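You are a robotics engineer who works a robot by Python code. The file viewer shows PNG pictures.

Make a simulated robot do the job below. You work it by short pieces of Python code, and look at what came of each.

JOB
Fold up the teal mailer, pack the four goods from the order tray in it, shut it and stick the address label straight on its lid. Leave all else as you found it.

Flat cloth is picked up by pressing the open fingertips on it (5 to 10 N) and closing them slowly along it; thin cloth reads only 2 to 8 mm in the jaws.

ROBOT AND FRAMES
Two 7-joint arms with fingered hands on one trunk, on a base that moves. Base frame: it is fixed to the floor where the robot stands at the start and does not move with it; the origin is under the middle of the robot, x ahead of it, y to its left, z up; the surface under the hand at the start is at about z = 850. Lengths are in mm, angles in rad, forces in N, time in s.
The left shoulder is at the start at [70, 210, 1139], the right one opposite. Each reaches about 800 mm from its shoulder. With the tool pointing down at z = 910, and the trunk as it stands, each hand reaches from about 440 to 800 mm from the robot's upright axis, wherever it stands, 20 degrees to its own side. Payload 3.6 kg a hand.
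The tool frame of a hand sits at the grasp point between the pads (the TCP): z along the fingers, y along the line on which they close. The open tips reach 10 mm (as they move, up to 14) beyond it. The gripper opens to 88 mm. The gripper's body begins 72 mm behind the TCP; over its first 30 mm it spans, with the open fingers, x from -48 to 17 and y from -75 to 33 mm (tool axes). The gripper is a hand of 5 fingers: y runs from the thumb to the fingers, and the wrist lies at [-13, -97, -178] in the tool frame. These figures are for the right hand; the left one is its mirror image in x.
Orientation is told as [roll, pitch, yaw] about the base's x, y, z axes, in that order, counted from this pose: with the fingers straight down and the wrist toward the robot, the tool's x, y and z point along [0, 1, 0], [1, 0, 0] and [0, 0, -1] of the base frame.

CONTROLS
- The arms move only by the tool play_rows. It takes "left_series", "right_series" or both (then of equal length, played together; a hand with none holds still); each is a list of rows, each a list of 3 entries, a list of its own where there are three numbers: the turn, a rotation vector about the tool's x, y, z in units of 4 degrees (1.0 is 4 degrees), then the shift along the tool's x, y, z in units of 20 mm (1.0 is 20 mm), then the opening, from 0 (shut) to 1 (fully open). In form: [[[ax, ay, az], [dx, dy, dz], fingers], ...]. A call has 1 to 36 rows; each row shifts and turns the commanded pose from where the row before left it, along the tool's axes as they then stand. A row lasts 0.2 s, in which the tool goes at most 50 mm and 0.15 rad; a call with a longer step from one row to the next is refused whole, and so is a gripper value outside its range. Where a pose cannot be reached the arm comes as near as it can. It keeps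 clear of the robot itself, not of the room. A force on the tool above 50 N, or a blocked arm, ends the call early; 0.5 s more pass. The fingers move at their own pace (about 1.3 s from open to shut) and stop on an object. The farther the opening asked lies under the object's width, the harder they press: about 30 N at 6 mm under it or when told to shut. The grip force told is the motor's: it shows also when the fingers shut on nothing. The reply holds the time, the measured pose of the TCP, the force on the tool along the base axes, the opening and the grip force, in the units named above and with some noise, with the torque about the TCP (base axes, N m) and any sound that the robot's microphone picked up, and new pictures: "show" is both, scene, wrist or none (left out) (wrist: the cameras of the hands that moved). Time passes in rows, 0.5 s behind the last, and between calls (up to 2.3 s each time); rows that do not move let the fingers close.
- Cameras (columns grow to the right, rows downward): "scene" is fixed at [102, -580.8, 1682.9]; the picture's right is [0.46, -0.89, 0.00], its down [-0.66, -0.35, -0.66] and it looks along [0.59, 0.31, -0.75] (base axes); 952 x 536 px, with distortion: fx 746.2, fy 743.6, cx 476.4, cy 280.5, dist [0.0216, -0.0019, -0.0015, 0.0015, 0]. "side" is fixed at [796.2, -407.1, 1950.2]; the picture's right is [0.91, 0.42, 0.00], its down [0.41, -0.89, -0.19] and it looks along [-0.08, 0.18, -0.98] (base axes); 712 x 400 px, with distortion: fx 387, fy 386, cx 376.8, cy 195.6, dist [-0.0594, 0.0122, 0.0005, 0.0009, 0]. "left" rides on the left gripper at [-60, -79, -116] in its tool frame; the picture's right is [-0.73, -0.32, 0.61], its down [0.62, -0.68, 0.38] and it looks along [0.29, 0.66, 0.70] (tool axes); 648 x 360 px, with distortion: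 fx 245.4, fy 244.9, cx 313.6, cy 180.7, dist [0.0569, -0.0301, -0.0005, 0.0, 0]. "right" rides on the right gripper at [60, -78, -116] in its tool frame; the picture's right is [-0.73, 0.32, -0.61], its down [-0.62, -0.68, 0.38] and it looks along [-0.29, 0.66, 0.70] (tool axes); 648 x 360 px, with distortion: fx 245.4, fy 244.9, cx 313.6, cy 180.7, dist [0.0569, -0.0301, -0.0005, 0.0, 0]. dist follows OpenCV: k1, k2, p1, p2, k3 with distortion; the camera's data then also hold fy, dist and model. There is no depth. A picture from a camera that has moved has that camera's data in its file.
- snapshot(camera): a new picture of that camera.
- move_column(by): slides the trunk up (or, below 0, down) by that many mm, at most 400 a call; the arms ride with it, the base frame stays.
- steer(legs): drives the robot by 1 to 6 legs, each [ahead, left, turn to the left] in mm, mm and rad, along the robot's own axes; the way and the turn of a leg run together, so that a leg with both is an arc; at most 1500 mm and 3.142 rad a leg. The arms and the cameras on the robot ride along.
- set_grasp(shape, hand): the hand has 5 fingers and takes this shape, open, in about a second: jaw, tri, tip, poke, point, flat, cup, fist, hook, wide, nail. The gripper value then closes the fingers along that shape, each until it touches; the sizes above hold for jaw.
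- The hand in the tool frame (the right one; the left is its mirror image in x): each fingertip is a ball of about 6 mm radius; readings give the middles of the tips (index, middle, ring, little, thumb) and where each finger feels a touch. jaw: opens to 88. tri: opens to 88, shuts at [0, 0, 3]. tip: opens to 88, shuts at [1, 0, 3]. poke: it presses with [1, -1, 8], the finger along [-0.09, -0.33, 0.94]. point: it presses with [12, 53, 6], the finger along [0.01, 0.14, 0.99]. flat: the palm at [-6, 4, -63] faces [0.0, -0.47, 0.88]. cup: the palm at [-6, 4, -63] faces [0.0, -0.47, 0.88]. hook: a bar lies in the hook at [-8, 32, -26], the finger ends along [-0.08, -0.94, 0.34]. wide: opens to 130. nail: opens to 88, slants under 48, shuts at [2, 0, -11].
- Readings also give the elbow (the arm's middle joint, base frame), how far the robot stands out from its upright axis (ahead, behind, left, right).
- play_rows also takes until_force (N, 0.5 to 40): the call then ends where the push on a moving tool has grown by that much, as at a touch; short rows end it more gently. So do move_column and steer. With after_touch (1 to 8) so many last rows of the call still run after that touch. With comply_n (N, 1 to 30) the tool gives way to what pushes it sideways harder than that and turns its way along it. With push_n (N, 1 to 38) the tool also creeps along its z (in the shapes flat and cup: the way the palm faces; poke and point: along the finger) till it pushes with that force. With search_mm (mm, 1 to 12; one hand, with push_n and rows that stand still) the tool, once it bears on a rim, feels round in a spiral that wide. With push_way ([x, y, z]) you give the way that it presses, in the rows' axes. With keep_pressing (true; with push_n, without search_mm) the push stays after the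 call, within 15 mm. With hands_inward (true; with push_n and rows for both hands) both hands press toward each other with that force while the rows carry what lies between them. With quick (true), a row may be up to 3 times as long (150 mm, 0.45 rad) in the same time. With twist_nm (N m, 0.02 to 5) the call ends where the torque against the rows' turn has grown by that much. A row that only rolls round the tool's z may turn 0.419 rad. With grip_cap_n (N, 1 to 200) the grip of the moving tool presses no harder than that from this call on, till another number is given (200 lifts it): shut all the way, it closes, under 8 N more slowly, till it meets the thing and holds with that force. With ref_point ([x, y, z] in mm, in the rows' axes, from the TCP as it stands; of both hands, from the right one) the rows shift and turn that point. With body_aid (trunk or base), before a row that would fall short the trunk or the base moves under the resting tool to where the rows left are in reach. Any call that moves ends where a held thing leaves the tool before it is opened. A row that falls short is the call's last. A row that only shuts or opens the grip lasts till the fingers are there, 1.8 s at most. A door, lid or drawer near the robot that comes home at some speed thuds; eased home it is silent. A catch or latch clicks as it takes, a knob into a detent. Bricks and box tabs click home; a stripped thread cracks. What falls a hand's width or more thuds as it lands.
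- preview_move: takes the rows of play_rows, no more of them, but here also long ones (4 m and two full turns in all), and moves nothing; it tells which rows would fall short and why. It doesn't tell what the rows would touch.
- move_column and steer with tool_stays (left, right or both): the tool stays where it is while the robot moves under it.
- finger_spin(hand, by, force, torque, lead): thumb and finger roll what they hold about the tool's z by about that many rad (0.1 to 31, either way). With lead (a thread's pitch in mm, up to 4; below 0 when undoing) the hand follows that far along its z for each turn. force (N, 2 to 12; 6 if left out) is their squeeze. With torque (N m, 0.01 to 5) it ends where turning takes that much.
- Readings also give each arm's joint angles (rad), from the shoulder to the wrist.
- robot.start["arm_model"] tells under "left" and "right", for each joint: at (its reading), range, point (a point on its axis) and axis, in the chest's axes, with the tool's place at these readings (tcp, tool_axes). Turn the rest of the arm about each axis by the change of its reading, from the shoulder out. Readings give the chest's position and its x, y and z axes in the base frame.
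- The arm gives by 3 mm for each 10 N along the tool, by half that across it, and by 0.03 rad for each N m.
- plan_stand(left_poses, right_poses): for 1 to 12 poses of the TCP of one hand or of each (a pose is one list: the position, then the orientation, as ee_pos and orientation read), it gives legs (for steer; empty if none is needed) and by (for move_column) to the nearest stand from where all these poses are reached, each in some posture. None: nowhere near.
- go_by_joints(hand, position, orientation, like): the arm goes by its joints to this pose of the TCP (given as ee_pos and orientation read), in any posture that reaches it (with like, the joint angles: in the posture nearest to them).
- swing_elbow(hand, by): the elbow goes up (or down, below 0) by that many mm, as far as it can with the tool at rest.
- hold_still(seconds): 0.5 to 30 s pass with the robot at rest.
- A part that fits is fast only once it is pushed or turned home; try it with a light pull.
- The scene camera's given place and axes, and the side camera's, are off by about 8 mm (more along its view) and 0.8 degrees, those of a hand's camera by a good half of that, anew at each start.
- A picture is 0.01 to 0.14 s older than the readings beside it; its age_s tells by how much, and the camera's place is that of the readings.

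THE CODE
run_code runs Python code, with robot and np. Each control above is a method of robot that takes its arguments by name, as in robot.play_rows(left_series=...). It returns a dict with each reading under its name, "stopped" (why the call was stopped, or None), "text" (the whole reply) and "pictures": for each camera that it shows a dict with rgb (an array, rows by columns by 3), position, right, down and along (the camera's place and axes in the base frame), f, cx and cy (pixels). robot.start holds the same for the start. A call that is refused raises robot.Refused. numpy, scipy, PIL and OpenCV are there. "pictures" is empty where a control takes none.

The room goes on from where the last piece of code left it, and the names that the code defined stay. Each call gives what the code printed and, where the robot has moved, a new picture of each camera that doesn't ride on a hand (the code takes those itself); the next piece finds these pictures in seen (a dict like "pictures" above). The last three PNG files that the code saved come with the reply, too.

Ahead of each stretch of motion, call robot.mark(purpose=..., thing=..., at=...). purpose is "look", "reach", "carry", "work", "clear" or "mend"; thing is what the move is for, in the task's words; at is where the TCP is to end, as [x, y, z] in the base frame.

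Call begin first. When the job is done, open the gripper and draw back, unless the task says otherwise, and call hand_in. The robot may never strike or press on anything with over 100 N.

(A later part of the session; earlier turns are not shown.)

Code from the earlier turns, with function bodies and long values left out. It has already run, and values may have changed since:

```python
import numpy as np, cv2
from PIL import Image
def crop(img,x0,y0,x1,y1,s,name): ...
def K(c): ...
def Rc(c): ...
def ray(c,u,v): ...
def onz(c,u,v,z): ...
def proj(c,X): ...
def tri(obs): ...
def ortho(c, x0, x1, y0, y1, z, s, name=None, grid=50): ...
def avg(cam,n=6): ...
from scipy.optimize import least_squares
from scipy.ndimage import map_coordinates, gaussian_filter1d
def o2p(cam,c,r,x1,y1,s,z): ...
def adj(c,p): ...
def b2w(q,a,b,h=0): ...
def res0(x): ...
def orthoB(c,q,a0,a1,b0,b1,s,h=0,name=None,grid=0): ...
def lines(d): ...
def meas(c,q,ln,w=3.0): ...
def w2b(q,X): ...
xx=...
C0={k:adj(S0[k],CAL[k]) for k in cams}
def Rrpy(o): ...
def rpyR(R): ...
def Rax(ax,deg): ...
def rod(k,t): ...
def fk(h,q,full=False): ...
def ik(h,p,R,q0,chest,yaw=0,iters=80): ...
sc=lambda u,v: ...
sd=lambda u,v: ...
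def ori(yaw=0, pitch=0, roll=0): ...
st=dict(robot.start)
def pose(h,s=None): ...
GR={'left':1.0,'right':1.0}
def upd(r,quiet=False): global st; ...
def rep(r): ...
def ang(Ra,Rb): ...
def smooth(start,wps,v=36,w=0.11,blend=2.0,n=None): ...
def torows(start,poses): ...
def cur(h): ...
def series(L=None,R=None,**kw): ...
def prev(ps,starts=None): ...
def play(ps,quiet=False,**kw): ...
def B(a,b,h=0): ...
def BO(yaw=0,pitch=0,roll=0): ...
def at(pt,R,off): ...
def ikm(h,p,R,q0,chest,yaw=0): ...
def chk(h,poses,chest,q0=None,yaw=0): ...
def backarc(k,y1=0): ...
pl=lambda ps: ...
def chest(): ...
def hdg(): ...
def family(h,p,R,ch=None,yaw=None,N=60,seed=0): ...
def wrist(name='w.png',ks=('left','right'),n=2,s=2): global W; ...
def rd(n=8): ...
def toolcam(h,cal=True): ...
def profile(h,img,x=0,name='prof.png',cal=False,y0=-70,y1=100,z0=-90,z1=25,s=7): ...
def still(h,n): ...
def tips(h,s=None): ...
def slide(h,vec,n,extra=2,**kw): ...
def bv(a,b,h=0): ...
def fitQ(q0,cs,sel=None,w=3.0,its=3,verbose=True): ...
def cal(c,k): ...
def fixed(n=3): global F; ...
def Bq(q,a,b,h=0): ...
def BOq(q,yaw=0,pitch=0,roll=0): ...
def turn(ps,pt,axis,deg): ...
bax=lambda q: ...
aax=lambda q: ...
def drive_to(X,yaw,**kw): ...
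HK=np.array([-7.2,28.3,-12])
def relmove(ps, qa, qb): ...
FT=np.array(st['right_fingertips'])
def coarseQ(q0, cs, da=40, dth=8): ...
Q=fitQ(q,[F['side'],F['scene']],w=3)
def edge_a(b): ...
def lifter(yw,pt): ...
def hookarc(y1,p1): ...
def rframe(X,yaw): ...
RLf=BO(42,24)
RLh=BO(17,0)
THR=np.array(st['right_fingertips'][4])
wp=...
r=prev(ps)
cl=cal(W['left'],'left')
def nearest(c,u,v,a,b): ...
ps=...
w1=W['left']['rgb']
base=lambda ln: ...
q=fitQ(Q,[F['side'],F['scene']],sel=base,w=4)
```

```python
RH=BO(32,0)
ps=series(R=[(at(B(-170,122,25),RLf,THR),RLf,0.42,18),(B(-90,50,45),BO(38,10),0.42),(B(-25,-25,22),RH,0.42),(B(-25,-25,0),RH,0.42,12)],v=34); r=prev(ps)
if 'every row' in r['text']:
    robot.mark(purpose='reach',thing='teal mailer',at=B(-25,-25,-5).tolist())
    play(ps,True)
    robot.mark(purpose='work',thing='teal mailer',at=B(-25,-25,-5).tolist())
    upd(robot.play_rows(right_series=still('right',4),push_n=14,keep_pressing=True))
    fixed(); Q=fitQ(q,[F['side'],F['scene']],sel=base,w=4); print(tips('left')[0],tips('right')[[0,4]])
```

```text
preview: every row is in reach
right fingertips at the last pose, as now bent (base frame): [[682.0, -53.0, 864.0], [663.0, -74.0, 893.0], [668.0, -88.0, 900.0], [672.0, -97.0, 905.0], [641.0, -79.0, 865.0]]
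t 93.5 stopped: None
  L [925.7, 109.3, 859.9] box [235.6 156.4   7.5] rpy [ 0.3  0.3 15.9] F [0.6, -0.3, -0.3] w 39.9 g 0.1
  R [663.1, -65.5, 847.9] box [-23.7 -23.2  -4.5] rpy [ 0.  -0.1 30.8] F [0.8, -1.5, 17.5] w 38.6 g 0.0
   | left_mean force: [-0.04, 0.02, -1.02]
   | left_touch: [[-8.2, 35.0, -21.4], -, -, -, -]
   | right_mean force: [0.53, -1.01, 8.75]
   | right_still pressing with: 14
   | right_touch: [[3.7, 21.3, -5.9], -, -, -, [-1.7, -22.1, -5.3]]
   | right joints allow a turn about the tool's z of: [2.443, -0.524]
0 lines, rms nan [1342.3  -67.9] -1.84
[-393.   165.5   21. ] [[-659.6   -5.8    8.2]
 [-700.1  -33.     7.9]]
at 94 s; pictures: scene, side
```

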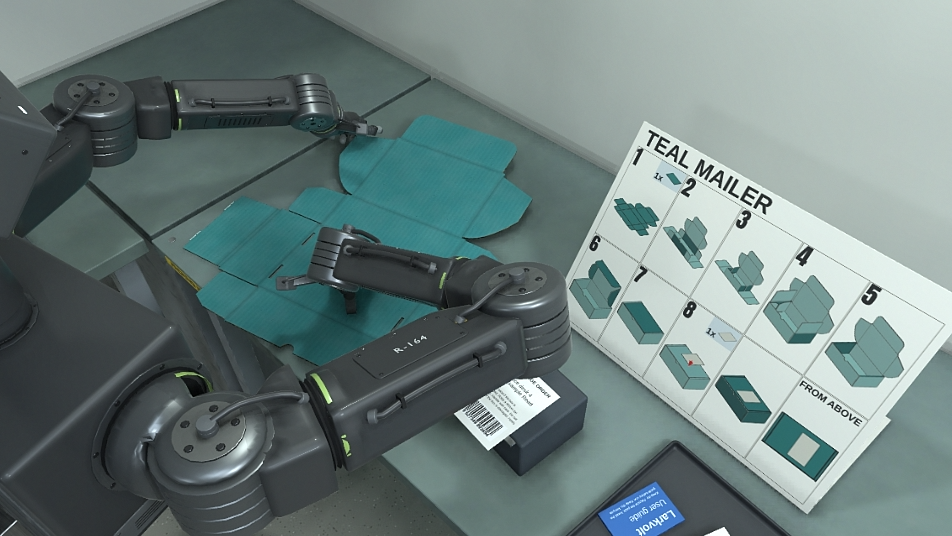

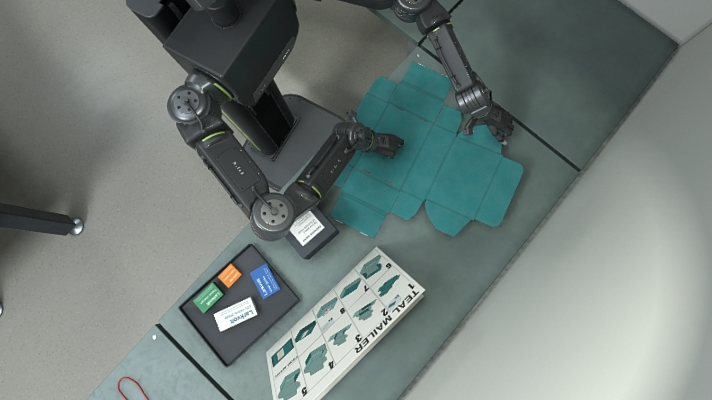

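```python
def fitQ(q0,cs,sel=None,w=3.0,its=3,verbose=True):
    q=np.array(q0,float); L=lines(xx[28:])
    for it in range(its):
        ob=[]
        for c in cs:
            for ln in L:
                if sel and not sel(ln): continue
                m=meas(c,q,ln,w)
                if m is not None: ob.append((ln,onz(c,*m,q[3])))
        f=lambda d:np.r_[[(w2b([*(q[:3]+d*[1,1,.01]),q[3]],X)[0 if ln[0]=='a' else 1]-ln[1]) for ln,X in ob],d*.03]
        s=least_squares(f,np.zeros(3),loss='soft_l1',f_scale=.5); q[:3]+=s.x*[1,1,.01]
    if verbose: print(sum(o[0][0]=='a' for o in ob),sum(o[0][0]=='b' for o in ob),'lines, rms',np.sqrt(np.mean(s.fun**2)).round(2),q[:2].round(1),np.degrees(q[2]).round(2))
    return q
Q=np.array([687.2,-42.8,np.radians(-1.06),852.4])
wrist(ks=('right',))
Q=fitQ(Q,[F['side'],F['scene']],sel=base,w=4); fitQ(Q,[cal(W['right'],'right')],sel=base,w=4)
# hinged model, flat coordinates (a,b); hinge: point, axis (positive = folds up)
def mir(P): return [(a,-b) for a,b in P]
PAN={'base':(None,None,None,[(-76,-117.7),(76,-117.7),(76,117.7),(-76,117.7)]),
'front':('base',(-76,0),(0,1),[(-76,-114.5),(-152,-114.5),(-152,-10),(-142,-4),(-142,4),(-152,10),(-152,114.5),(-76,114.5)]),
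'back':('base',(76,0),(0,-1),[(76,-114.5),(152.7,-114.5),(152.7,114.5),(76,114.5)]),
'lid':('back',(152.7,0),(0,-1),[(152.7,-106.5),(301.5,-106.5),(301.5,106.5),(152.7,106.5)]),
'tuck':('lid',(301.5,0),(0,-1),[(301.5,-102),(355,-102),(367,-96),(372,-84),(372,84),(367,96),(355,102),(301.5,102)])}
for sd_,sg in(('L',1),('R',-1)):
    m=(lambda P:P) if sg>0 else mir
    PAN['fe'+sd_]=('front',(0,sg*114.5),(sg,0),m([(-80,114.5),(-80,186),(-135,186),(-148,161),(-151,114.5)]))
    PAN['be'+sd_]=('back',(0,sg*114.5),(sg,0),m([(80,114.5),(80,186),(135,186),(148,161),(151,114.5)]))
    PAN['side'+sd_]=('base',(0,sg*117.7),(sg,0),m([(-78,117.7),(-78,194),(78,194),(78,117.7)]))
    PAN['top'+sd_]=('side'+sd_,(0,sg*194),(sg,0),m([(-74,194),(-74,201),(74,201),(74,194)]))
    PAN['in'+sd_]=('top'+sd_,(0,sg*201),(sg,0),m([(-74,201),(-71,276),(71,276),(74,201)]))
    PAN['fl'+sd_]=('lid',(0,sg*106.5),(sg,0),m([(154,106.5),(157,120),(165,135),(178,149),(197,162),(220,173),(272,173),(295,106.5)]))
A={k:0. for k in PAN}
def TT(k,A):
    par,p,ax,_=PAN[k]
    if par is None: return np.eye(3),np.zeros(3)
    R,t=TT(par,A); Ri=rod(np.array([*ax,0.]),np.radians(A[k])); p=np.array([*p,-1.2])
    return R@Ri,R@(p-Ri@p)+t
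def ppt(k,A,ab,h=0):
    R,t=TT(k,A); ab=np.atleast_2d(np.array(ab,float)); return np.c_[ab,np.full(len(ab),h)]@R.T+t
def bw(X,q=None): q=Q if q is None else q; X=np.array(X,float); return b2w(q,X[...,0],X[...,1],X[...,2])
def overlay(c,A,name=None,s=3,box=None,q=None,keys=None):
    im=cv2.resize(c['rgb'],None,fx=s,fy=s,interpolation=cv2.INTER_CUBIC); allp=[]
    for k in keys or PAN:
        P_=ppt(k,A,PAN[k][3]); P_=np.vstack([np.linspace(P_[i],P_[(i+1)%len(P_)],max(2,int(np.linalg.norm(P_[i]-P_[(i+1)%len(P_)])/4))) for i in range(len(P_))])
        uv=(proj(c,bw(P_,q))+.5)*s; allp.append(uv)
        for u,v in uv:
            if 0<=u<im.shape[1] and 0<=v<im.shape[0]: cv2.circle(im,(int(u),int(v)),1,(255,255,0),-1)
    if box is None:
        u=np.vstack(allp); u=u[u[:,0]>-5000]; x0,y0=np.maximum(u.min(0)-30,0).astype(int); x1,y1=(u.max(0)+30).astype(int)
    else: x0,y0,x1,y1=[int(b*s) for b in box]
    im=im[y0:y1,x0:x1]
    if name: Image.fromarray(im).save(name)
    return im
A.update(back=4,lid=6)
overlay(F['scene'],A,'s.png',s=3.5); print(tips('left')[0])
```

```text
0 22 lines, rms 0.32 [687.1 -46.7] -1.71
0 0 lines, rms 0.0 [687.1 -48.6] -1.71
[262.9 164.9  21. ]
at 94 s; pictures: w.png, s.png
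```

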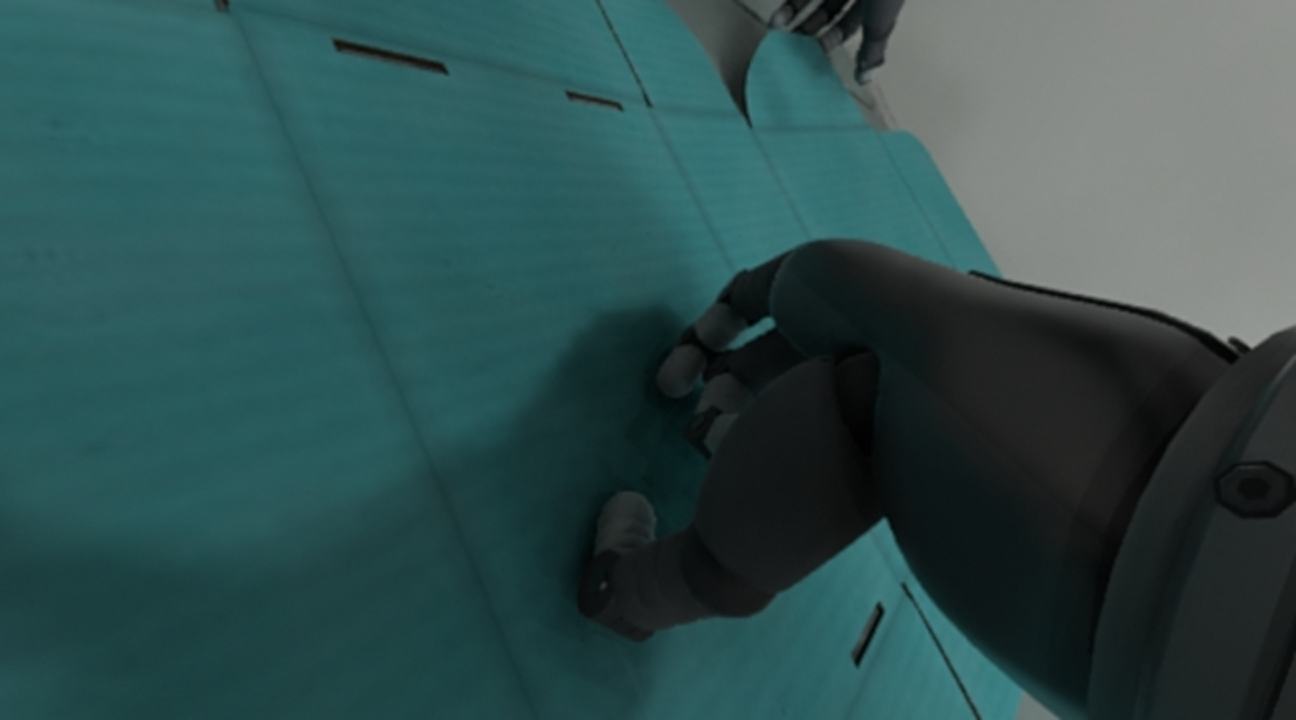

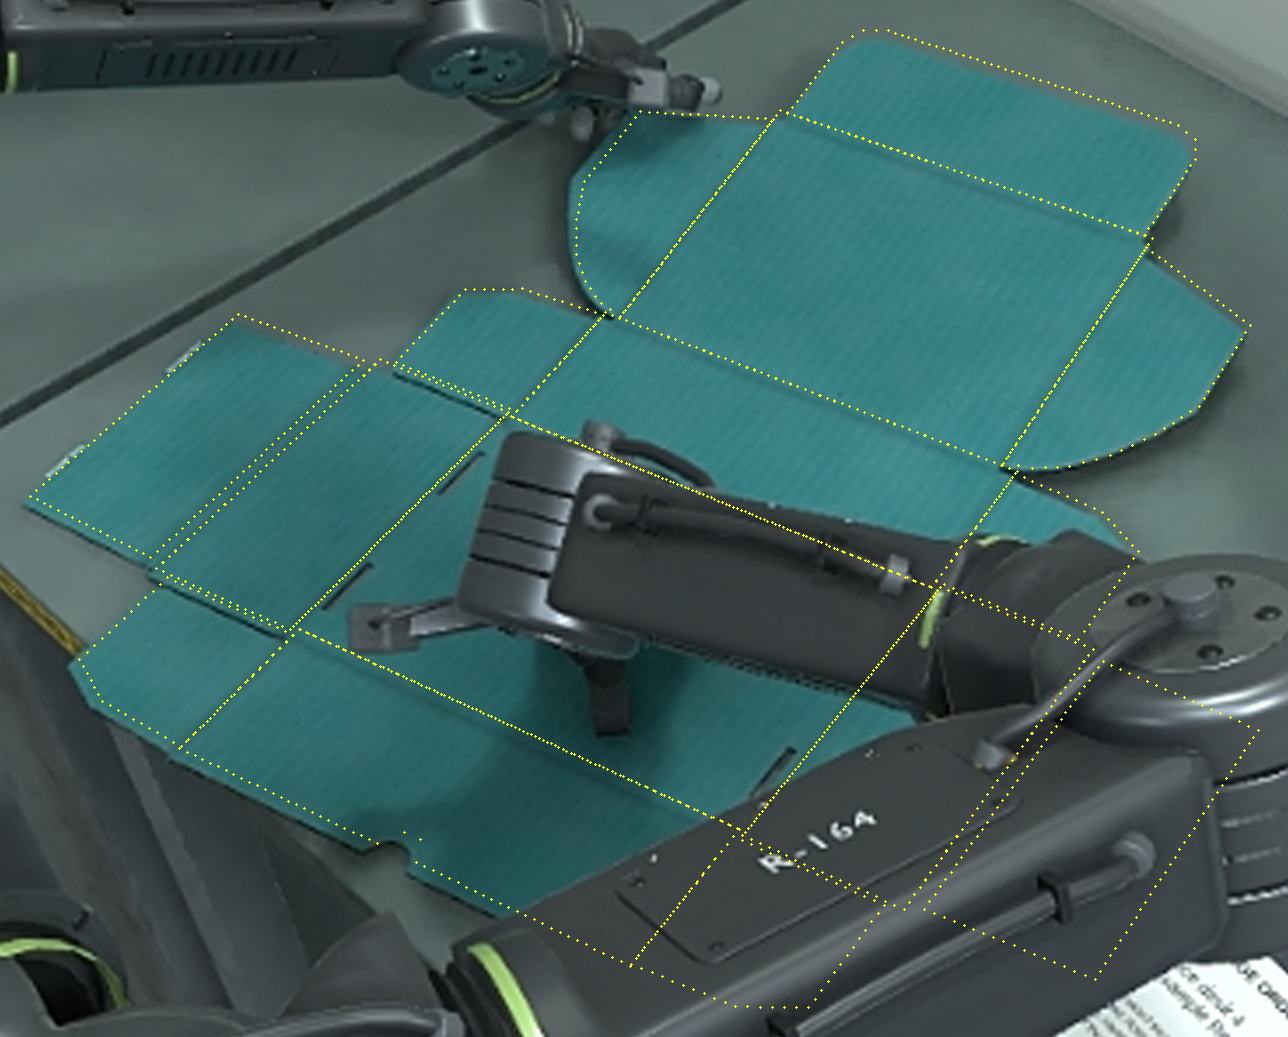

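```python
def silfit(cs,A0,q0,free=(),freeq=True,ws=(6,4,2.5,2),verbose=True):
    A_=dict(A0); q=np.array(q0,float)
    smp=[]
    for k in PAN:
        P_=np.array(PAN[k][3],float)
        for i in range(len(P_)):
            a,b=P_[i],P_[(i+1)%len(P_)]; n=int(np.linalg.norm(b-a)/6)
            for t in (np.arange(n)+.5)/max(n,1): smp.append((k,a+(b-a)*t,(b-a)/np.linalg.norm(b-a)))
    keys=np.array([s[0] for s in smp]); AB=np.array([s[1] for s in smp]); DD=np.array([s[2] for s in smp])
    def pts(A_,q,off=0):
        X=np.zeros((len(AB),3))
        for k in PAN: m=keys==k; X[m]=ppt(k,A_,AB[m]+off*DD[m],-.6)
        return bw(X,q)
    for w in ws:
        ob=[]
        for c in cs:
            im=c['rgb'].astype('f4'); T=(im[...,1]-im[...,0])/(im[...,1]+8); H_,W_=T.shape
            M_=np.zeros((H_*2,W_*2),'u1')
            for k in PAN:
                P_=np.array(PAN[k][3],float); P_=np.vstack([np.linspace(P_[i],P_[(i+1)%len(P_)],6) for i in range(len(P_))])
                uv=proj(c,bw(ppt(k,A_,P_),q)); uv=uv[uv[:,0]>-5000]
                if len(uv)>2: cv2.fillPoly(M_,[np.round(uv*2+.5).astype('i4')],1)
            u=proj(c,pts(A_,q)); d=proj(c,pts(A_,q,1))-u; nn=np.c_[d[:,1],-d[:,0]]/(np.linalg.norm(d,axis=1)[:,None]+1e-9)
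            ok=(u[:,0]>w+3)&(u[:,0]<W_-w-4)&(u[:,1]>w+3)&(u[:,1]<H_-w-4)
            g=lambda p:map_coordinates(M_,[p[:,1]*2,p[:,0]*2],order=0)
            m1,m2=g(u+nn*2.5),g(u-nn*2.5); ok&=m1!=m2; nn[m1>m2]*=-1
            o=np.arange(-w-1,w+1.01,.25); pp=u[:,None]+nn[:,None]*o[None,:,None]
            pr=map_coordinates(T,[pp[...,1],pp[...,0]],order=1)
            hi,lo=pr[:,:4].mean(1),pr[:,-4:].mean(1); ok&=(hi>.33)&(lo<.27)&(lo>c.get('lo',.06))
            e=(np.clip((pr-lo[:,None])/(hi-lo+1e-6)[:,None],0,1).sum(1)-.5)*.25+o[0]
            ob.append((c,ok,u+nn*e[:,None],nn))
        def f(x):
            Ax={**A_,**{k:A_[k]+x[3+i] for i,k in enumerate(free)}}; qx=q+np.r_[x[:2],x[2]*.005,0]*freeq; X=pts(Ax,qx)
            return np.concatenate([((proj(c,X[ok])-t[ok])*n[ok]).sum(1) for c,ok,t,n in ob]+[x*.05])
        s=least_squares(f,np.zeros(3+len(free)),loss='soft_l1',f_scale=.5); x=s.x
        A_.update({k:A_[k]+x[3+i] for i,k in enumerate(free)}); q=q+np.r_[x[:2],x[2]*.005,0]*freeq
    if verbose: print([int(o[1].sum()) for o in ob],'pts, mad %.2f'%np.median(np.abs(s.fun)),q[:2].round(1),np.degrees(q[2]).round(2),{k:round(float(A_[k]),1) for k in free})
    return A_,q
Z={k:0. for k in PAN}
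silfit([C0['scene'],C0['side']],Z,xx[24:28])
A,Q=silfit([F['scene'],F['side']],A,Q,free=('back','lid','flL','tuck'))
print(tips('left')[0])
```

```text
[271, 317] pts, mad 0.17 [690.8 -41.4] -1.72 {}
[240, 249] pts, mad 0.17 [681.2 -46. ] -1.8 {'back': 7.1, 'lid': 1.3, 'flL': 7.0, 'tuck': 0.5}
[268.6 164.7  21. ]
at 94 s; pictures: none, as the robot has not moved
```

```python
def hk(al,r=193.5,b=151):
    t=np.radians(al); R=BO(np.interp(al,[0,40,120],[17,14,-10]),np.interp(al,[0,50,120],[0,14,4]),np.interp(al,[6,25,120],[0,-15,-15]))
    return (at(B(76+r*np.cos(t),b,-1.2+r*np.sin(t)),R,HK),R,1.0)
wp=[(*hk(9,192,158),10),(*hk(14,192.5,152),12)]+[hk(a) for a in range(20,101,5)]
ps=series(L=wp,v=18,blend=1.5); r=prev(ps); print(len(ps['left']))
if 'every row' in r['text']:
    robot.mark(purpose='work',thing='teal mailer',at=wp[-1][0].tolist())
    ps['left']+=[ps['left'][-1]]*3
    play(ps); fixed(); print(tips('left')[0])
    A,Q=silfit([F['scene'],F['side']],{**A,'back':100,'lid':3},Q,free=('back','lid','flL','tuck'),ws=(12,8,5,3,2))
    overlay(F['scene'],A,'s.png',s=3)
```

```text
preview: every row is in reach
left fingertips at the last pose, as now bent (base frame): [[729.0, 104.0, 1043.0], [734.0, 117.0, 1035.0], [731.0, 134.0, 1034.0], [724.0, 152.0, 1041.0], [735.0, 76.0, 1074.0]]
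20
t 99.3 stopped: None
  L [702.8, 109.4, 1025.2] box [ 16.8 156.  172.8] rpy [-15.   -7.   -5.6] F [1.4, -0.1, -0.9] w 39.9 g 0.0
  R [661.8, -66.1, 848.8] box [-18.7 -20.7  -3.6] rpy [ 0.1 -0.5 31.1] F [-3.1, -1.5, 13.9] w 37.8 g 0.0
   | left_mean force: [0.88, 0.28, 0.37]
   | left_touch: [[-8.0, 23.0, -11.7], -, -, -, -]
   | right_mean force: [-2.63, -2.6, 13.64]
   | right_still pressing with: 14
   | right_touch: [[3.8, 22.0, -3.4], -, -, -, -]
   | left joints allow a turn about the tool's z of: [2.094, -2.094]
[ 41.5 151.2 191.6]
[210, 232] pts, mad 0.21 [681.3 -45.6] -1.77 {'back': 94.8, 'lid': 9.6, 'flL': 8.4, 'tuck': -0.3}
at 99 s; pictures: scene, side, s.png
```

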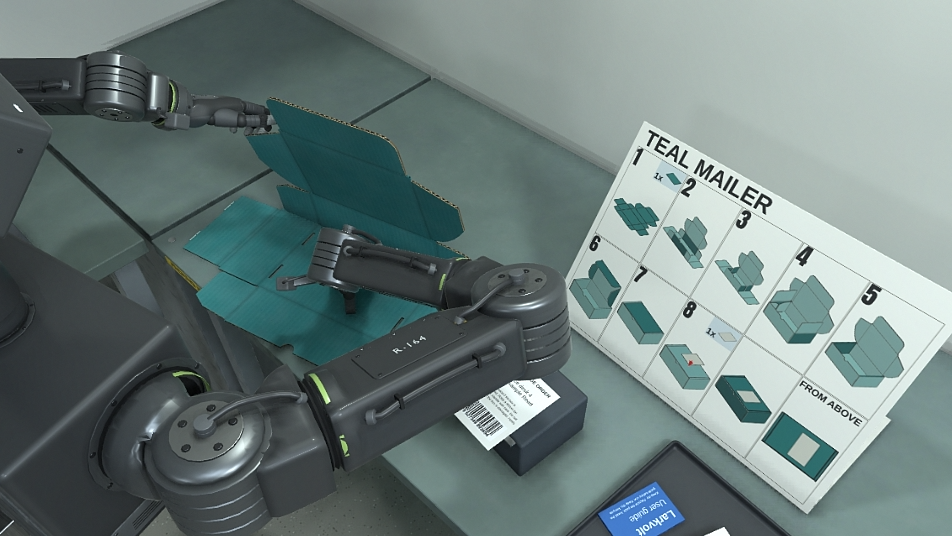

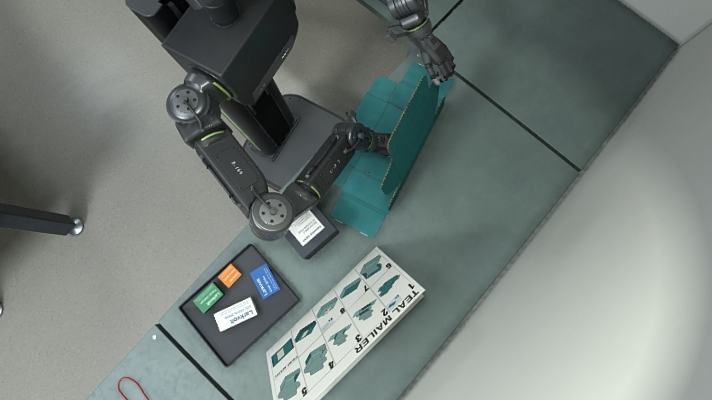

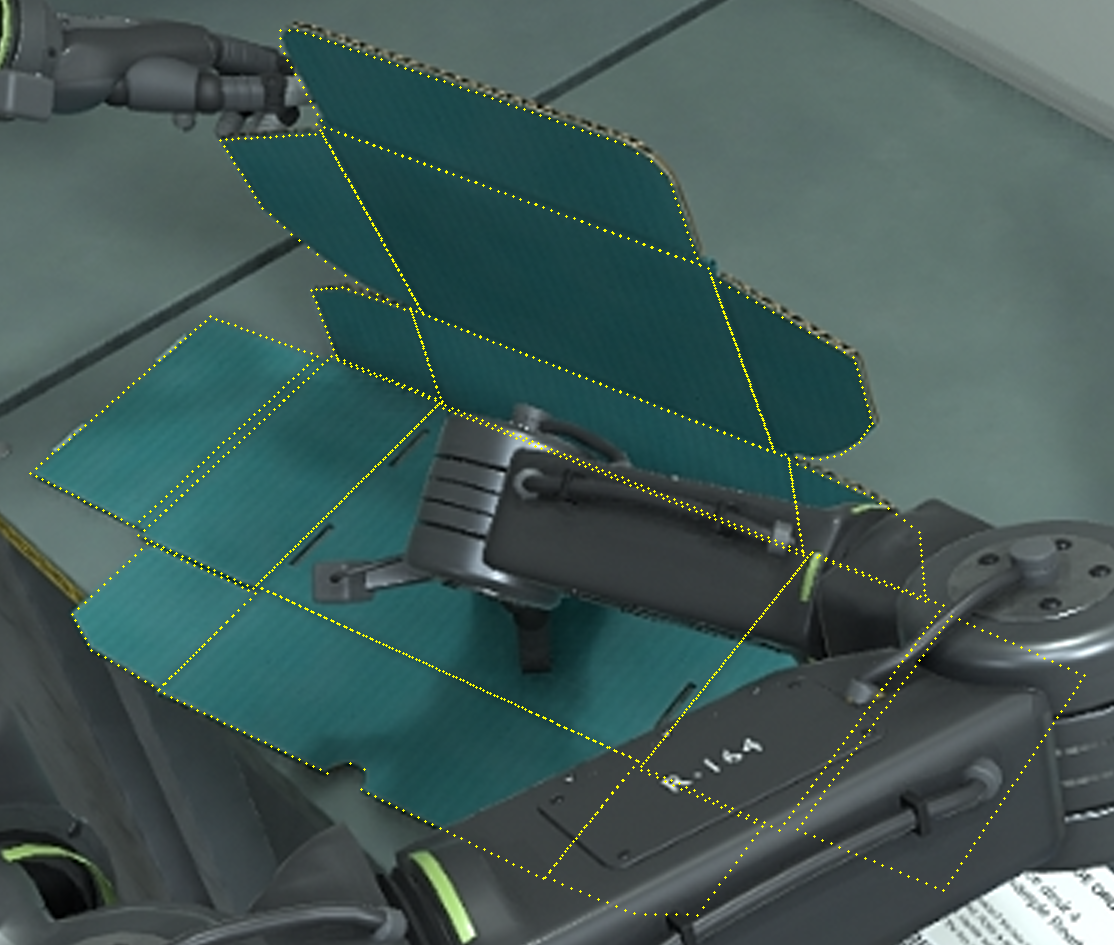

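```python
ps=series(L=[hk(a) for a in(105,110,114)],v=14,blend=1.2); r=prev(ps)
if 'every row' in r['text']:
    robot.mark(purpose='work',thing='teal mailer',at=hk(114)[0].tolist())
    ps['left']+=[ps['left'][-1]]*3
    play(ps); fixed()
    A,_=silfit([F['scene'],F['side']],{**A,'back':108},Q,free=('back','lid','flL','tuck'),ws=(12,8,5,3,2))
    robot.mark(purpose='clear',thing='teal mailer',at=hk(84)[0].tolist())
    ps=series(L=[hk(a) for a in(108,100,92,84)],v=16,blend=1.2); ps['left']+=[ps['left'][-1]]*2
    play(ps); fixed()
    A,_=silfit([F['scene'],F['side']],{**A,'back':88,'lid':1,'flL':1},Q,free=('back','lid','flL','tuck'),ws=(12,8,5,3,2))
    overlay(F['scene'],A,'s.png',s=3)
```

```text
preview: every row is in reach
left fingertips at the last pose, as now bent (base frame): [[683.0, 107.0, 1029.0], [690.0, 119.0, 1021.0], [688.0, 136.0, 1020.0], [682.0, 155.0, 1027.0], [689.0, 78.0, 1059.0]]
t 101.4 stopped: None
  L [658.8, 114.1, 1012.3] box [-27.4 158.9 159.9] rpy [-15.2  -4.9  -9.9] F [0.6, -1.2, -0.8] w 39.9 g 0.1
  R [661.8, -66.1, 848.8] box [-18.9 -21.1  -3.6] rpy [ 0.1 -0.5 31.1] F [-2.8, -2.3, 14.3] w 37.8 g 0.2
   | left_mean force: [1.12, 0.01, -0.16]
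   | left_touch: [[-9.7, 23.6, -8.5], -, -, -, -]
   | right_mean force: [-2.97, -2.33, 13.94]
   | right_still pressing with: 14
   | right_touch: [[3.9, 22.0, -3.6], -, -, -, -]
   | left joints allow a turn about the tool's z of: [2.443, -2.269]
[165, 230] pts, mad 0.23 [681.3 -45.5] -1.77 {'back': 109.1, 'lid': 9.4, 'flL': 7.8, 'tuck': -1.0}
t 103.5 stopped: None
  L [753.3, 106.1, 1027.0] box [ 67.3 153.8 174.6] rpy [-14.7  -9.2  -1.4] F [0.0, 0.5, -0.8] w 39.9 g 0.1
  R [661.6, -66.2, 849.0] box [-19.1 -21.2  -3.4] rpy [ 0.1 -0.5 31.1] F [-1.5, -2.4, 13.8] w 37.8 g 0.0
   | left_mean force: [0.73, 0.31, -0.05]
   | right_mean force: [-2.57, -2.84, 14.17]
   | right_still pressing with: 14
   | right_touch: [[2.9, 23.7, -4.3], -, -, -, -]
   | left joints allow a turn about the tool's z of: [2.094, -1.92]
[220, 601] pts, mad 0.33 [679.6 -46.3] -1.73 {'back': 88.9, 'lid': -1.7, 'flL': -0.0, 'tuck': -0.1}
at 104 s; pictures: scene, side, s.png
```

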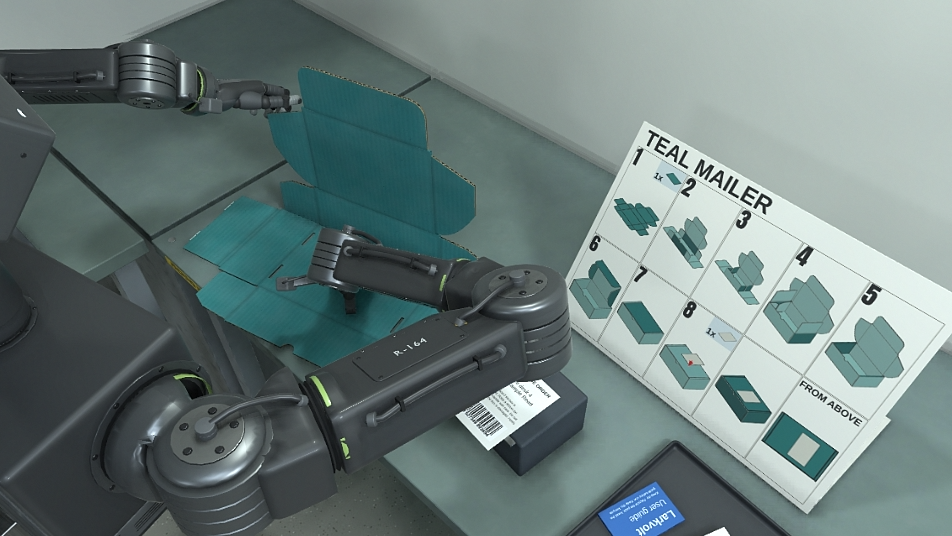

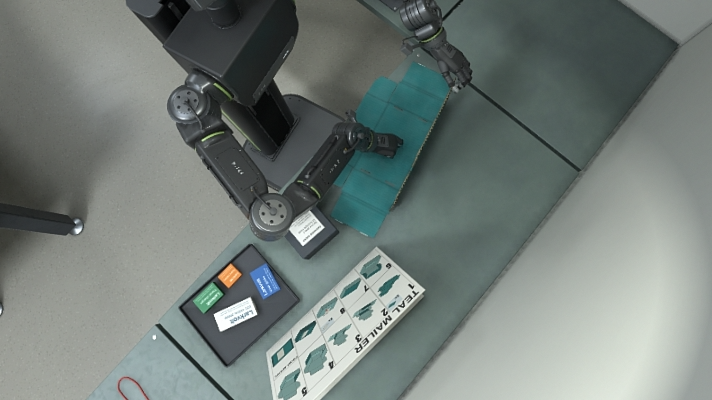

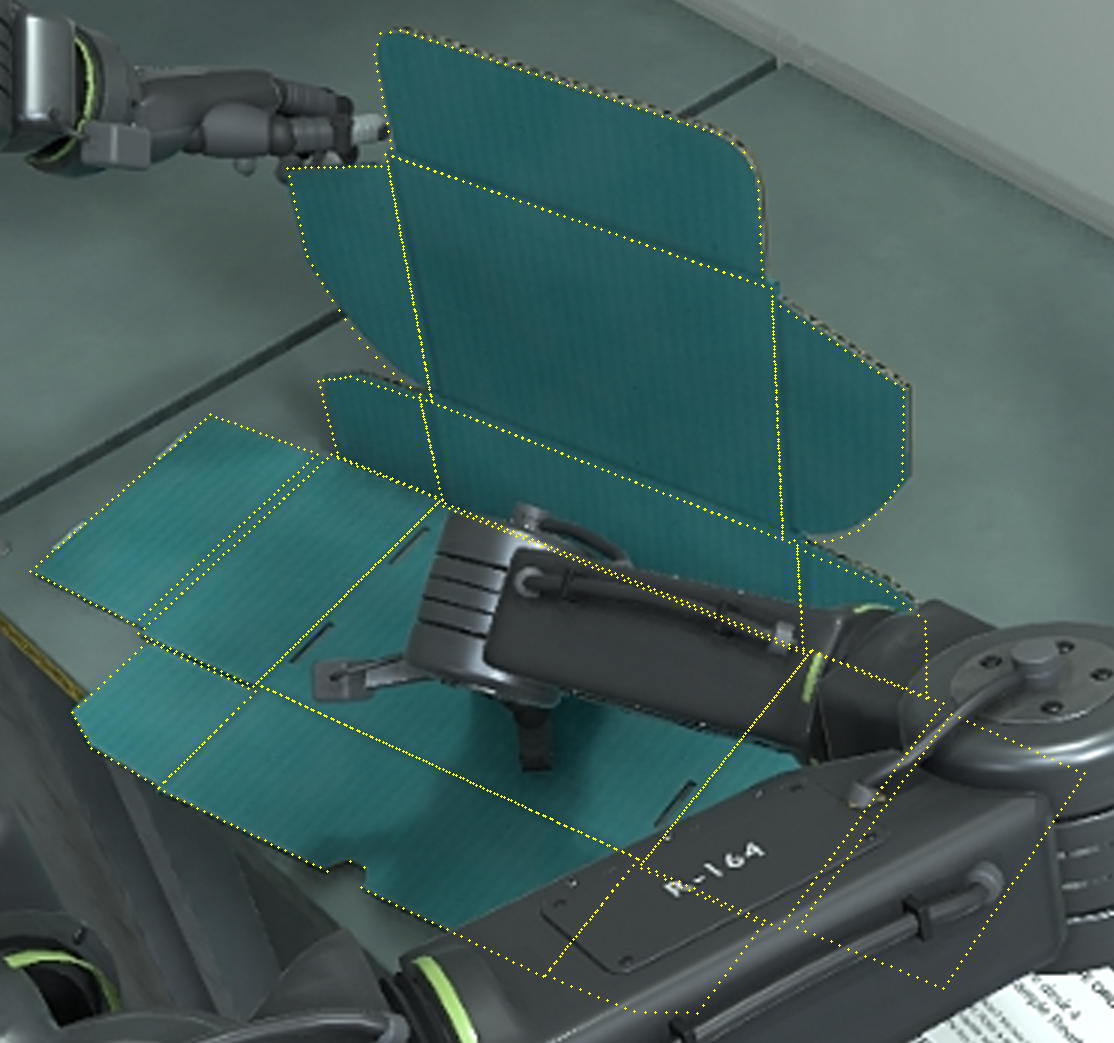

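```python
A,_=silfit([F['scene']],A,Q,free=('back','lid'),freeq=False)
A.update(flL=0,tuck=0)
def cap(p,q,r0,r1,n=None):
    p=np.array(p,float);q=np.array(q,float); n=n or max(2,int(np.linalg.norm(p-q)/4)+1)
    return [np.r_[p+(q-p)*t,r0+(r1-r0)*t] for t in np.linspace(0,1,n)]
MCP=np.array([[5,30,-50],[-9,32,-49],[-23,30,-51],[-37,22,-56.]])
def handmodel(h,shape,tp):
    tp=np.array(tp,float).copy()
    if h=='left': tp[:,0]*=-1
    S=[];N=[]
    def add(n,s): S.extend(s); N.extend([n]*len(s))
    for i,n in enumerate(('index','middle','ring','little')):
        m=MCP[i]; d=tp[i]-m; L=np.linalg.norm(d); Lf=(58,64,59,49)[i]
        sag=np.sqrt(max(0,3*L*(Lf-L)/8)); nn=np.array([0,d[2],-d[1]])/np.hypot(d[1],d[2])
        pts=[m+d*t+nn*sag*4*t*(1-t) for t in np.linspace(0,1,14)]
        add(n,[np.r_[p,8-2*t] for p,t in zip(pts,np.linspace(0,1,14))])
    t=tp[4]
    if shape in('flat','hook','cup'): mc=np.array([30,3,-60.]); ip=t+(mc-t)*.35; cm=np.array([12,-22,-78.])
    elif shape=='nail' and t[1]>-35: ip=t+[0,-19,-3]; mc=np.array([0,-40+(t[1]+24)*.3,-44.]); cm=np.array([0,-28,-68.])
    else: mc=np.array([0,-38+(t[1]+25)*.35,-42.]); ip=t+(mc-t)*.4+[0,-2,0]; cm=np.array([0,-27,-68.])
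    add('thumb',cap(t,ip,6.3,8)+cap(ip,mc,8,10)); add('thenar',cap(mc,cm,12,16))
    for x in(-32,-14,3): add('palm',cap([x,20,-62],[x*.8-2,-35,-98],13,16))
    add('flange',[np.r_[np.array([-13,-52,-119])+30*(np.cos(a)*np.array([1,0,0])+np.sin(a)*np.array([0,.796,-.605])),13] for a in np.arange(0,6.28,.3)])
    add('wrist',[np.array([-13,-72,-145,45]),np.array([-13,-97,-178,60])]); add('cam',cap([64,-86,-125],[25,-65,-125],20,10,4))
    S=np.array(S)
    if h=='left': S[:,0]*=-1
    return S,np.array(N)
def pdist(k,A,X):
    R,t=TT(k,A); Y=(X-t)@R; P_=np.array(PAN[k][3],float); a=P_; b=np.roll(P_,-1,0); d=b-a
    tt=np.clip(((Y[:,None,:2]-a)*d).sum(-1)/(d*d).sum(-1),0,1); e=np.linalg.norm(Y[:,None,:2]-(a+tt[...,None]*d),axis=-1).min(1)
    cr=((a[:,1]>Y[:,None,1])!=(b[:,1]>Y[:,None,1]))&(Y[:,None,0]<a[:,0]+(Y[:,None,1]-a[:,1])*d[:,0]/np.where(d[:,1]==0,1e-9,d[:,1]))
    e[cr.sum(1)%2==1]=0
    return np.hypot(e,Y[:,2]+1.2)-1.2,Y
def hs(HM,ps,q=None):
    return w2b(Q if q is None else q,ps[0]+HM[0][:,:3]@ps[1].T),HM[0][:,3]
def clear(HM,ps,A,keys=None,lim=12,q=None):
    X,r=hs(HM,ps,q); out={}
    for k in keys or PAN:
        d=pdist(k,A,X)[0]-r; i=d.argmin()
        if d[i]<lim: out[k]=(str(HM[1][i]),round(float(d[i]),1))
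    return out
def pushed(HM,ps,A,k,keys=None,step=1.,top=200,pen=0.5):
    # fold hinge k until the hand no longer penetrates its panels
    X,r=hs(HM,ps); A=dict(A)
    while A[k]<top and min((pdist(j,A,X)[0]-r).min() for j in keys or [k])<-pen: A[k]+=step
    return A
def mx(v): v=np.array(v,float).copy(); v[...,0]*=-1; return v
HLF=handmodel('left','flat',mx(FT)); HRF=handmodel('right','flat',FT); LIX=mx(FT[0]); LMID=mx(FT[1])
HRN=handmodel('right','nail',st['right_fingertips'])
# index tip path round the ear's hinge
def earL(al,rho,yw,h=36,pit=0): 
    t=np.radians(al); R=BO(yw,pit); return (at(B(77-rho*np.sin(t),114.5+rho*np.cos(t),h),R,LIX),R,1.0)
wpE=[earL(-22,56,-92),earL(0,53,-92),earL(25,53,-88),earL(50,54,-84),earL(75,56,-78),earL(92,58,-72),earL(102,58,-68)]
Ax=dict(A)
for p in smooth(wpE[0],wpE[1:],v=3,blend=.5)[::1]:
    Ax=pushed(HLF,p,Ax,'beL'); c_=clear(HLF,p,Ax)
    if int(Ax['beL'])%4==0: print(Ax['beL'],c_)
print(Ax['beL'],c_); print(chk('left',wpE,chest(),yaw=hdg()))
```

```text
[239] pts, mad 0.19 [681.3 -45.6] -1.77 {'back': 86.5, 'lid': 1.8}
0.0 {'beL': ('index', 10.3)}
0.0 {'beL': ('index', 7.3)}
0.0 {'beL': ('index', 4.4)}
0.0 {'beL': ('index', 1.4)}
8.0 {'beL': ('index', -0.0)}
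16.0 {'beL': ('index', -0.1)}
24.0 {'beL': ('index', -0.0)}
32.0 {'beL': ('index', 0.4)}
52.0 {'beL': ('index', -0.5)}
60.0 {'beL': ('index', 0.1)}
72.0 {'beL': ('index', -0.4)}
88.0 {'beL': ('middle', -0.2)}
100.0 {'beL': ('middle', -0.3)}
112.0 {'beL': ('middle', -0.3)}
117.0 {'beL': ('middle', -0.5)}
0.12 0.17 0.27 0.36 0.47 0.55 0.59
at 104 s; pictures: none, as the robot has not moved
```

```python
p,R=pose('left')
R1=BO(-70,0); via=(at(B(100,235,75),R1,LIX),R1,1.0)
ps=series(L=[(p+bv(4,50,14),R,1.0,25),(p+bv(15,115,-20),BO(-30,4,-8),1.0),via],v=36,w=.13); r=prev(ps)
if 'every row' in r['text']:
    robot.mark(purpose='reach',thing='teal mailer',at=earL(-22,56,-92)[0].tolist())
    play(ps,True)
    upd(robot.set_grasp(shape='flat',hand='left'),True); GR['left']=1.0; print(st['left_fingertips'])
    HLF=handmodel('left','flat',st['left_fingertips']); LIX=np.array(st['left_fingertips'][0]); LMID=np.array(st['left_fingertips'][1])
    R2=BO(-90,0)
    wpE=[(at(B(100,195,40),R2,LIX),R2,1.0,25),(*earL(-20,56,-92),16),earL(0,53,-92),earL(25,53,-88),earL(50,54,-84),earL(75,56,-78),earL(96,58,-70)]
    ps=series(L=wpE,v=13,blend=1.2); Ax=dict(A)
    for p_ in ps['left']:
        Ax=pushed(HLF,p_,Ax,'beL'); print(Ax['beL'],clear(HLF,p_,Ax))
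    prev(ps)
```

```text
preview: every row is in reach
left fingertips at the last pose, as now bent (base frame): [[777.0, 238.0, 918.0], [792.0, 240.0, 913.0], [806.0, 250.0, 917.0], [817.0, 262.0, 929.0], [749.0, 215.0, 939.0]]
[[-10.0, 80.3, -19.6], [9.0, 85.8, -14.2], [26.9, 77.7, -16.1], [45.1, 58.8, -25.5], [-33.7, 48.2, -38.8]]
0.0 {}
0.0 {}
0.0 {}
0.0 {}
0.0 {}
0.0 {'beL': ('index', 7.4)}
4.0 {'beL': ('index', -0.3)}
16.0 {'beL': ('index', -0.3)}
27.0 {'beL': ('index', -0.3)}
38.0 {'beL': ('index', -0.1)}
49.0 {'beL': ('index', -0.2)}
60.0 {'beL': ('index', 0.2)}
70.0 {'beL': ('index', -0.3)}
80.0 {'beL': ('index', -0.3)}
91.0 {'beL': ('middle', 0.1)}
103.0 {'beL': ('middle', 0.1)}
107.0 {'beL': ('middle', -0.4)}
preview: every row is in reach
left fingertips at the last pose, as now bent (base frame): [[706.0, 62.0, 887.0], [726.0, 62.0, 882.0], [740.0, 75.0, 884.0], [751.0, 100.0, 894.0], [672.0, 86.0, 907.0]]
at 108 s; pictures: scene, side
```

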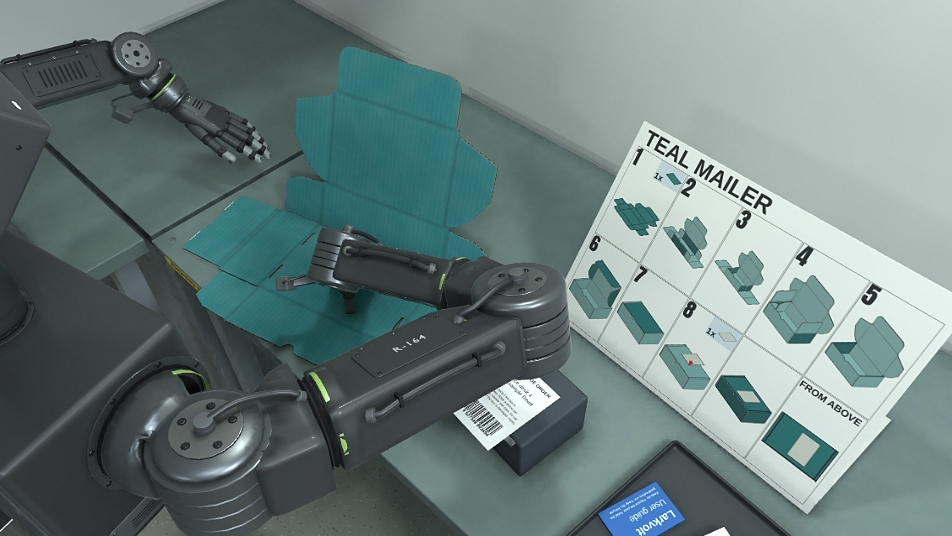

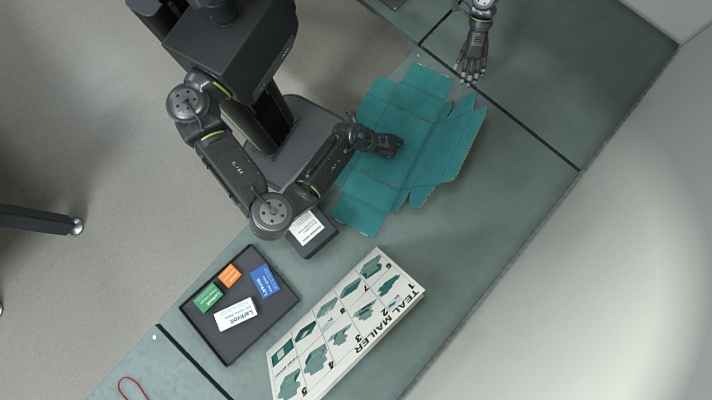

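```python
fixed()
for b0 in(60,70):
    A1,_=silfit([F['scene'],F['side']],{**A,'back':b0,'lid':0},Q,free=('back','lid','flL','tuck'),freeq=False,ws=(14,9,5,3,2))
overlay(F['scene'],A1,'s.png',s=3); overlay(F['side'],A1,'d.png',s=4)
wrist(ks=('left',))
```

```text
[243, 249] pts, mad 0.20 [681.3 -45.6] -1.77 {'back': 69.3, 'lid': -1.2, 'flL': 1.3, 'tuck': 0.5}
[243, 249] pts, mad 0.20 [681.3 -45.6] -1.77 {'back': 69.3, 'lid': -1.2, 'flL': 1.3, 'tuck': 0.5}
at 108 s; pictures: s.png, d.png, w.png
```

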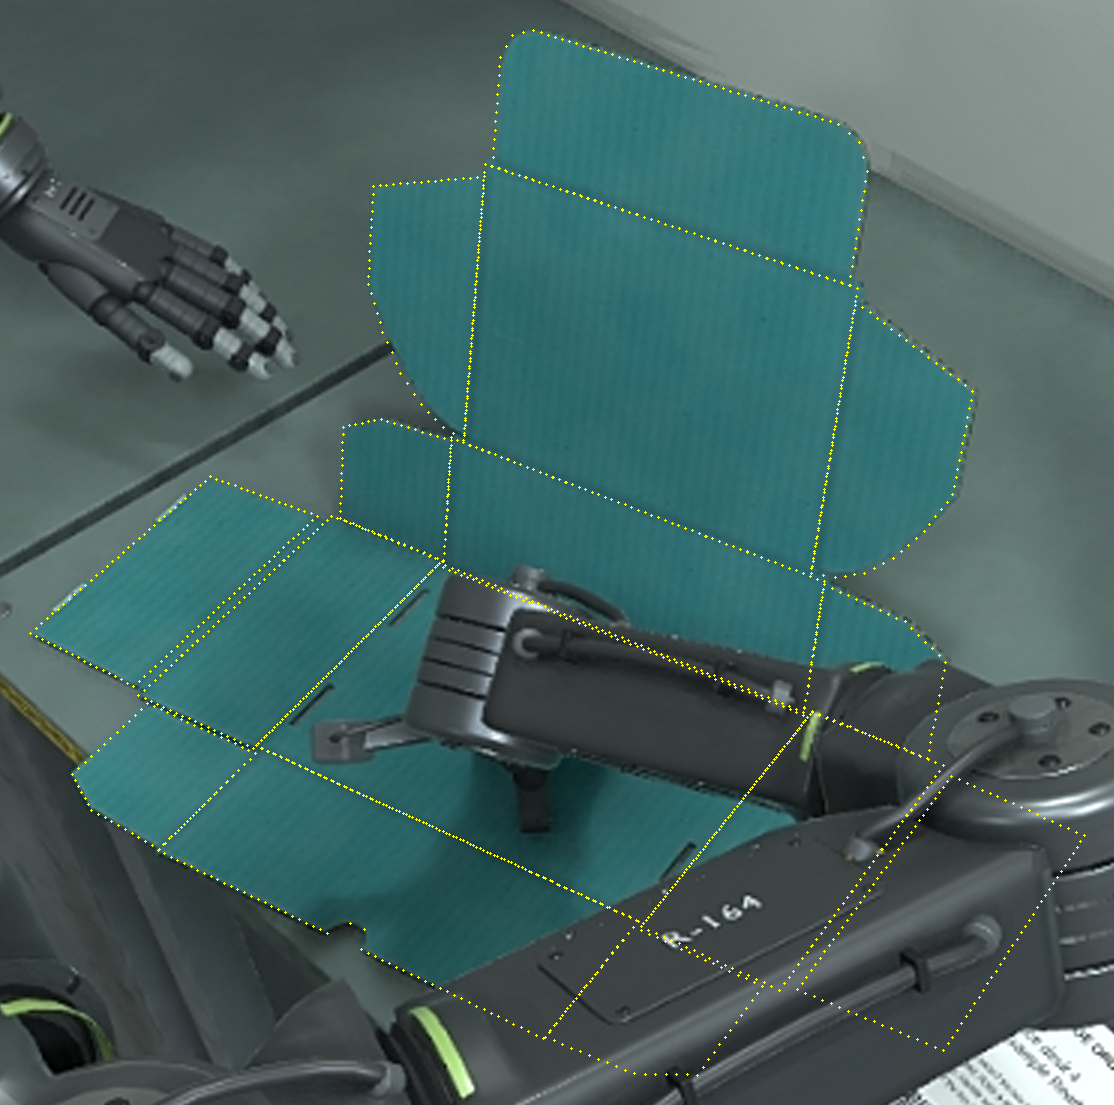

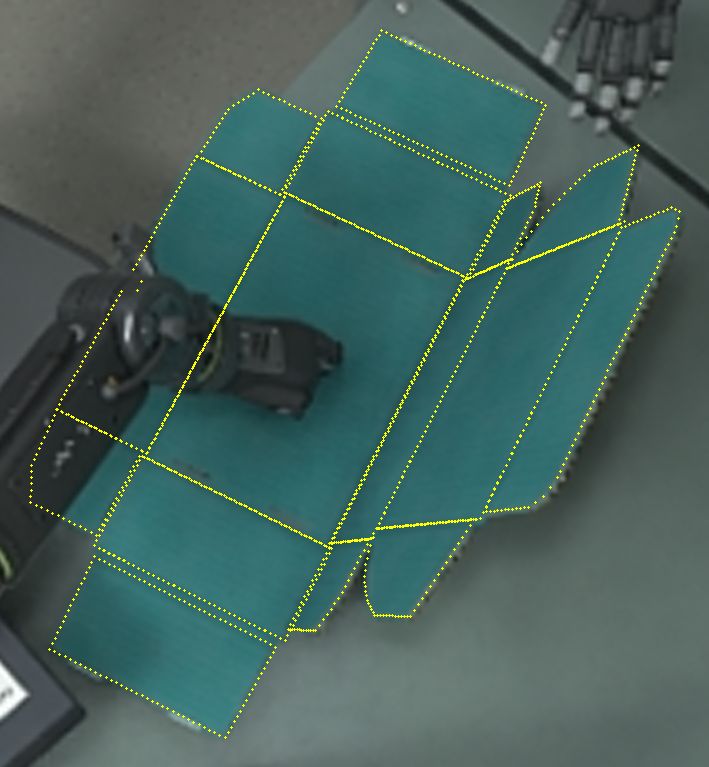

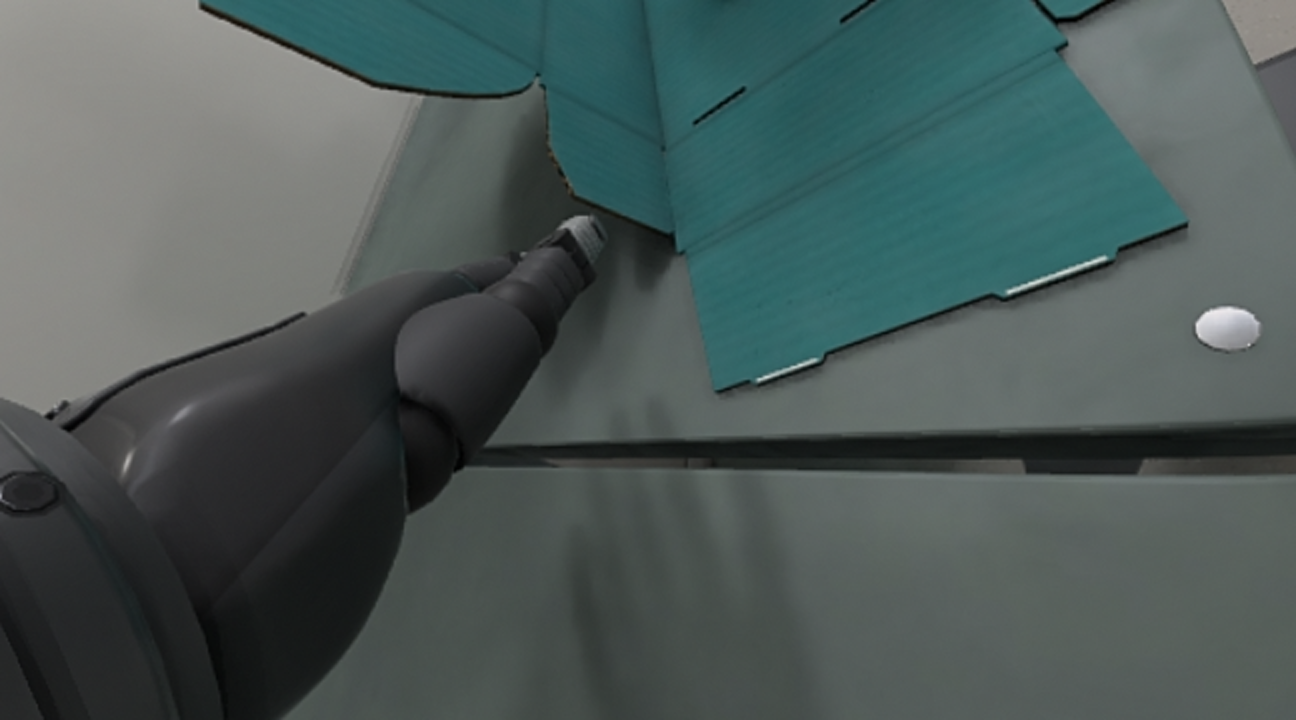

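```python
A=A1; A.update(flL=0,tuck=0,lid=0)
def lidpush(al,r=165,b=151):
    t=np.radians(al); R=BO(np.interp(al,[60,85,105,140],[-74,-82,-96,-100]),0)
    return (at(B(76+r*np.cos(t),b,r*np.sin(t)),R,LIX),R,1.0)
Ax={**A,'lid':9,'flL':8,'back':60}
for al in(58,70,85,100,115,125,130,135):
    Ax=pushed(HLF,lidpush(al),Ax,'back',keys=['flL']); print(al,Ax['back'],clear(HLF,lidpush(al),Ax))
print(chk('left',[lidpush(a) for a in(58,70,85,100,115,135)],chest(),yaw=hdg()))
RW=BO(33,0); hw=(B(-5,-238,-4),RW,0.42)
print(clear(HRN,hw,Ax,lim=30))
p,R=pose('right')
psR=[(p+[0,0,22],R,0.42,14),(B(-5,-238,20),RW,0.42),(B(-5,-238,-1),RW,0.42,12)]
pre=lidpush(58,b=215); pre=(pre[0],pre[1],1.0)
ps=series(L=[pre],R=psR,v=36); prev(ps)
print([clear(HLF,x,A) for x in ps['left']])
```

```text
58 60 {'flL': ('thumb', 1.1)}
70 67.0 {'flL': ('index', 0.1)}
85 75.0 {'flL': ('index', -0.0)}
100 76.0 {'flL': ('little', 1.0)}
115 76.0 {}
125 76.0 {}
130 76.0 {}
135 76.0 {}
0.17 0.16 0.15 0.09 0.12 0.19
{'sideR': ('index', 19.0), 'topR': ('index', 13.7), 'inR': ('index', 1.4)}
preview: every row is in reach
left fingertips at the last pose, as now bent (base frame): [[853.0, 164.0, 992.0], [873.0, 163.0, 987.0], [888.0, 175.0, 989.0], [901.0, 199.0, 999.0], [822.0, 190.0, 1012.0]]
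right fingertips at the last pose, as now bent (base frame): [[690.0, -269.0, 857.0], [671.0, -290.0, 886.0], [676.0, -304.0, 892.0], [680.0, -313.0, 898.0], [648.0, -295.0, 859.0]]
[{}, {}, {}, {}, {}, {}, {}, {}, {}, {}, {}, {}]
at 108 s; pictures: scene, side
```

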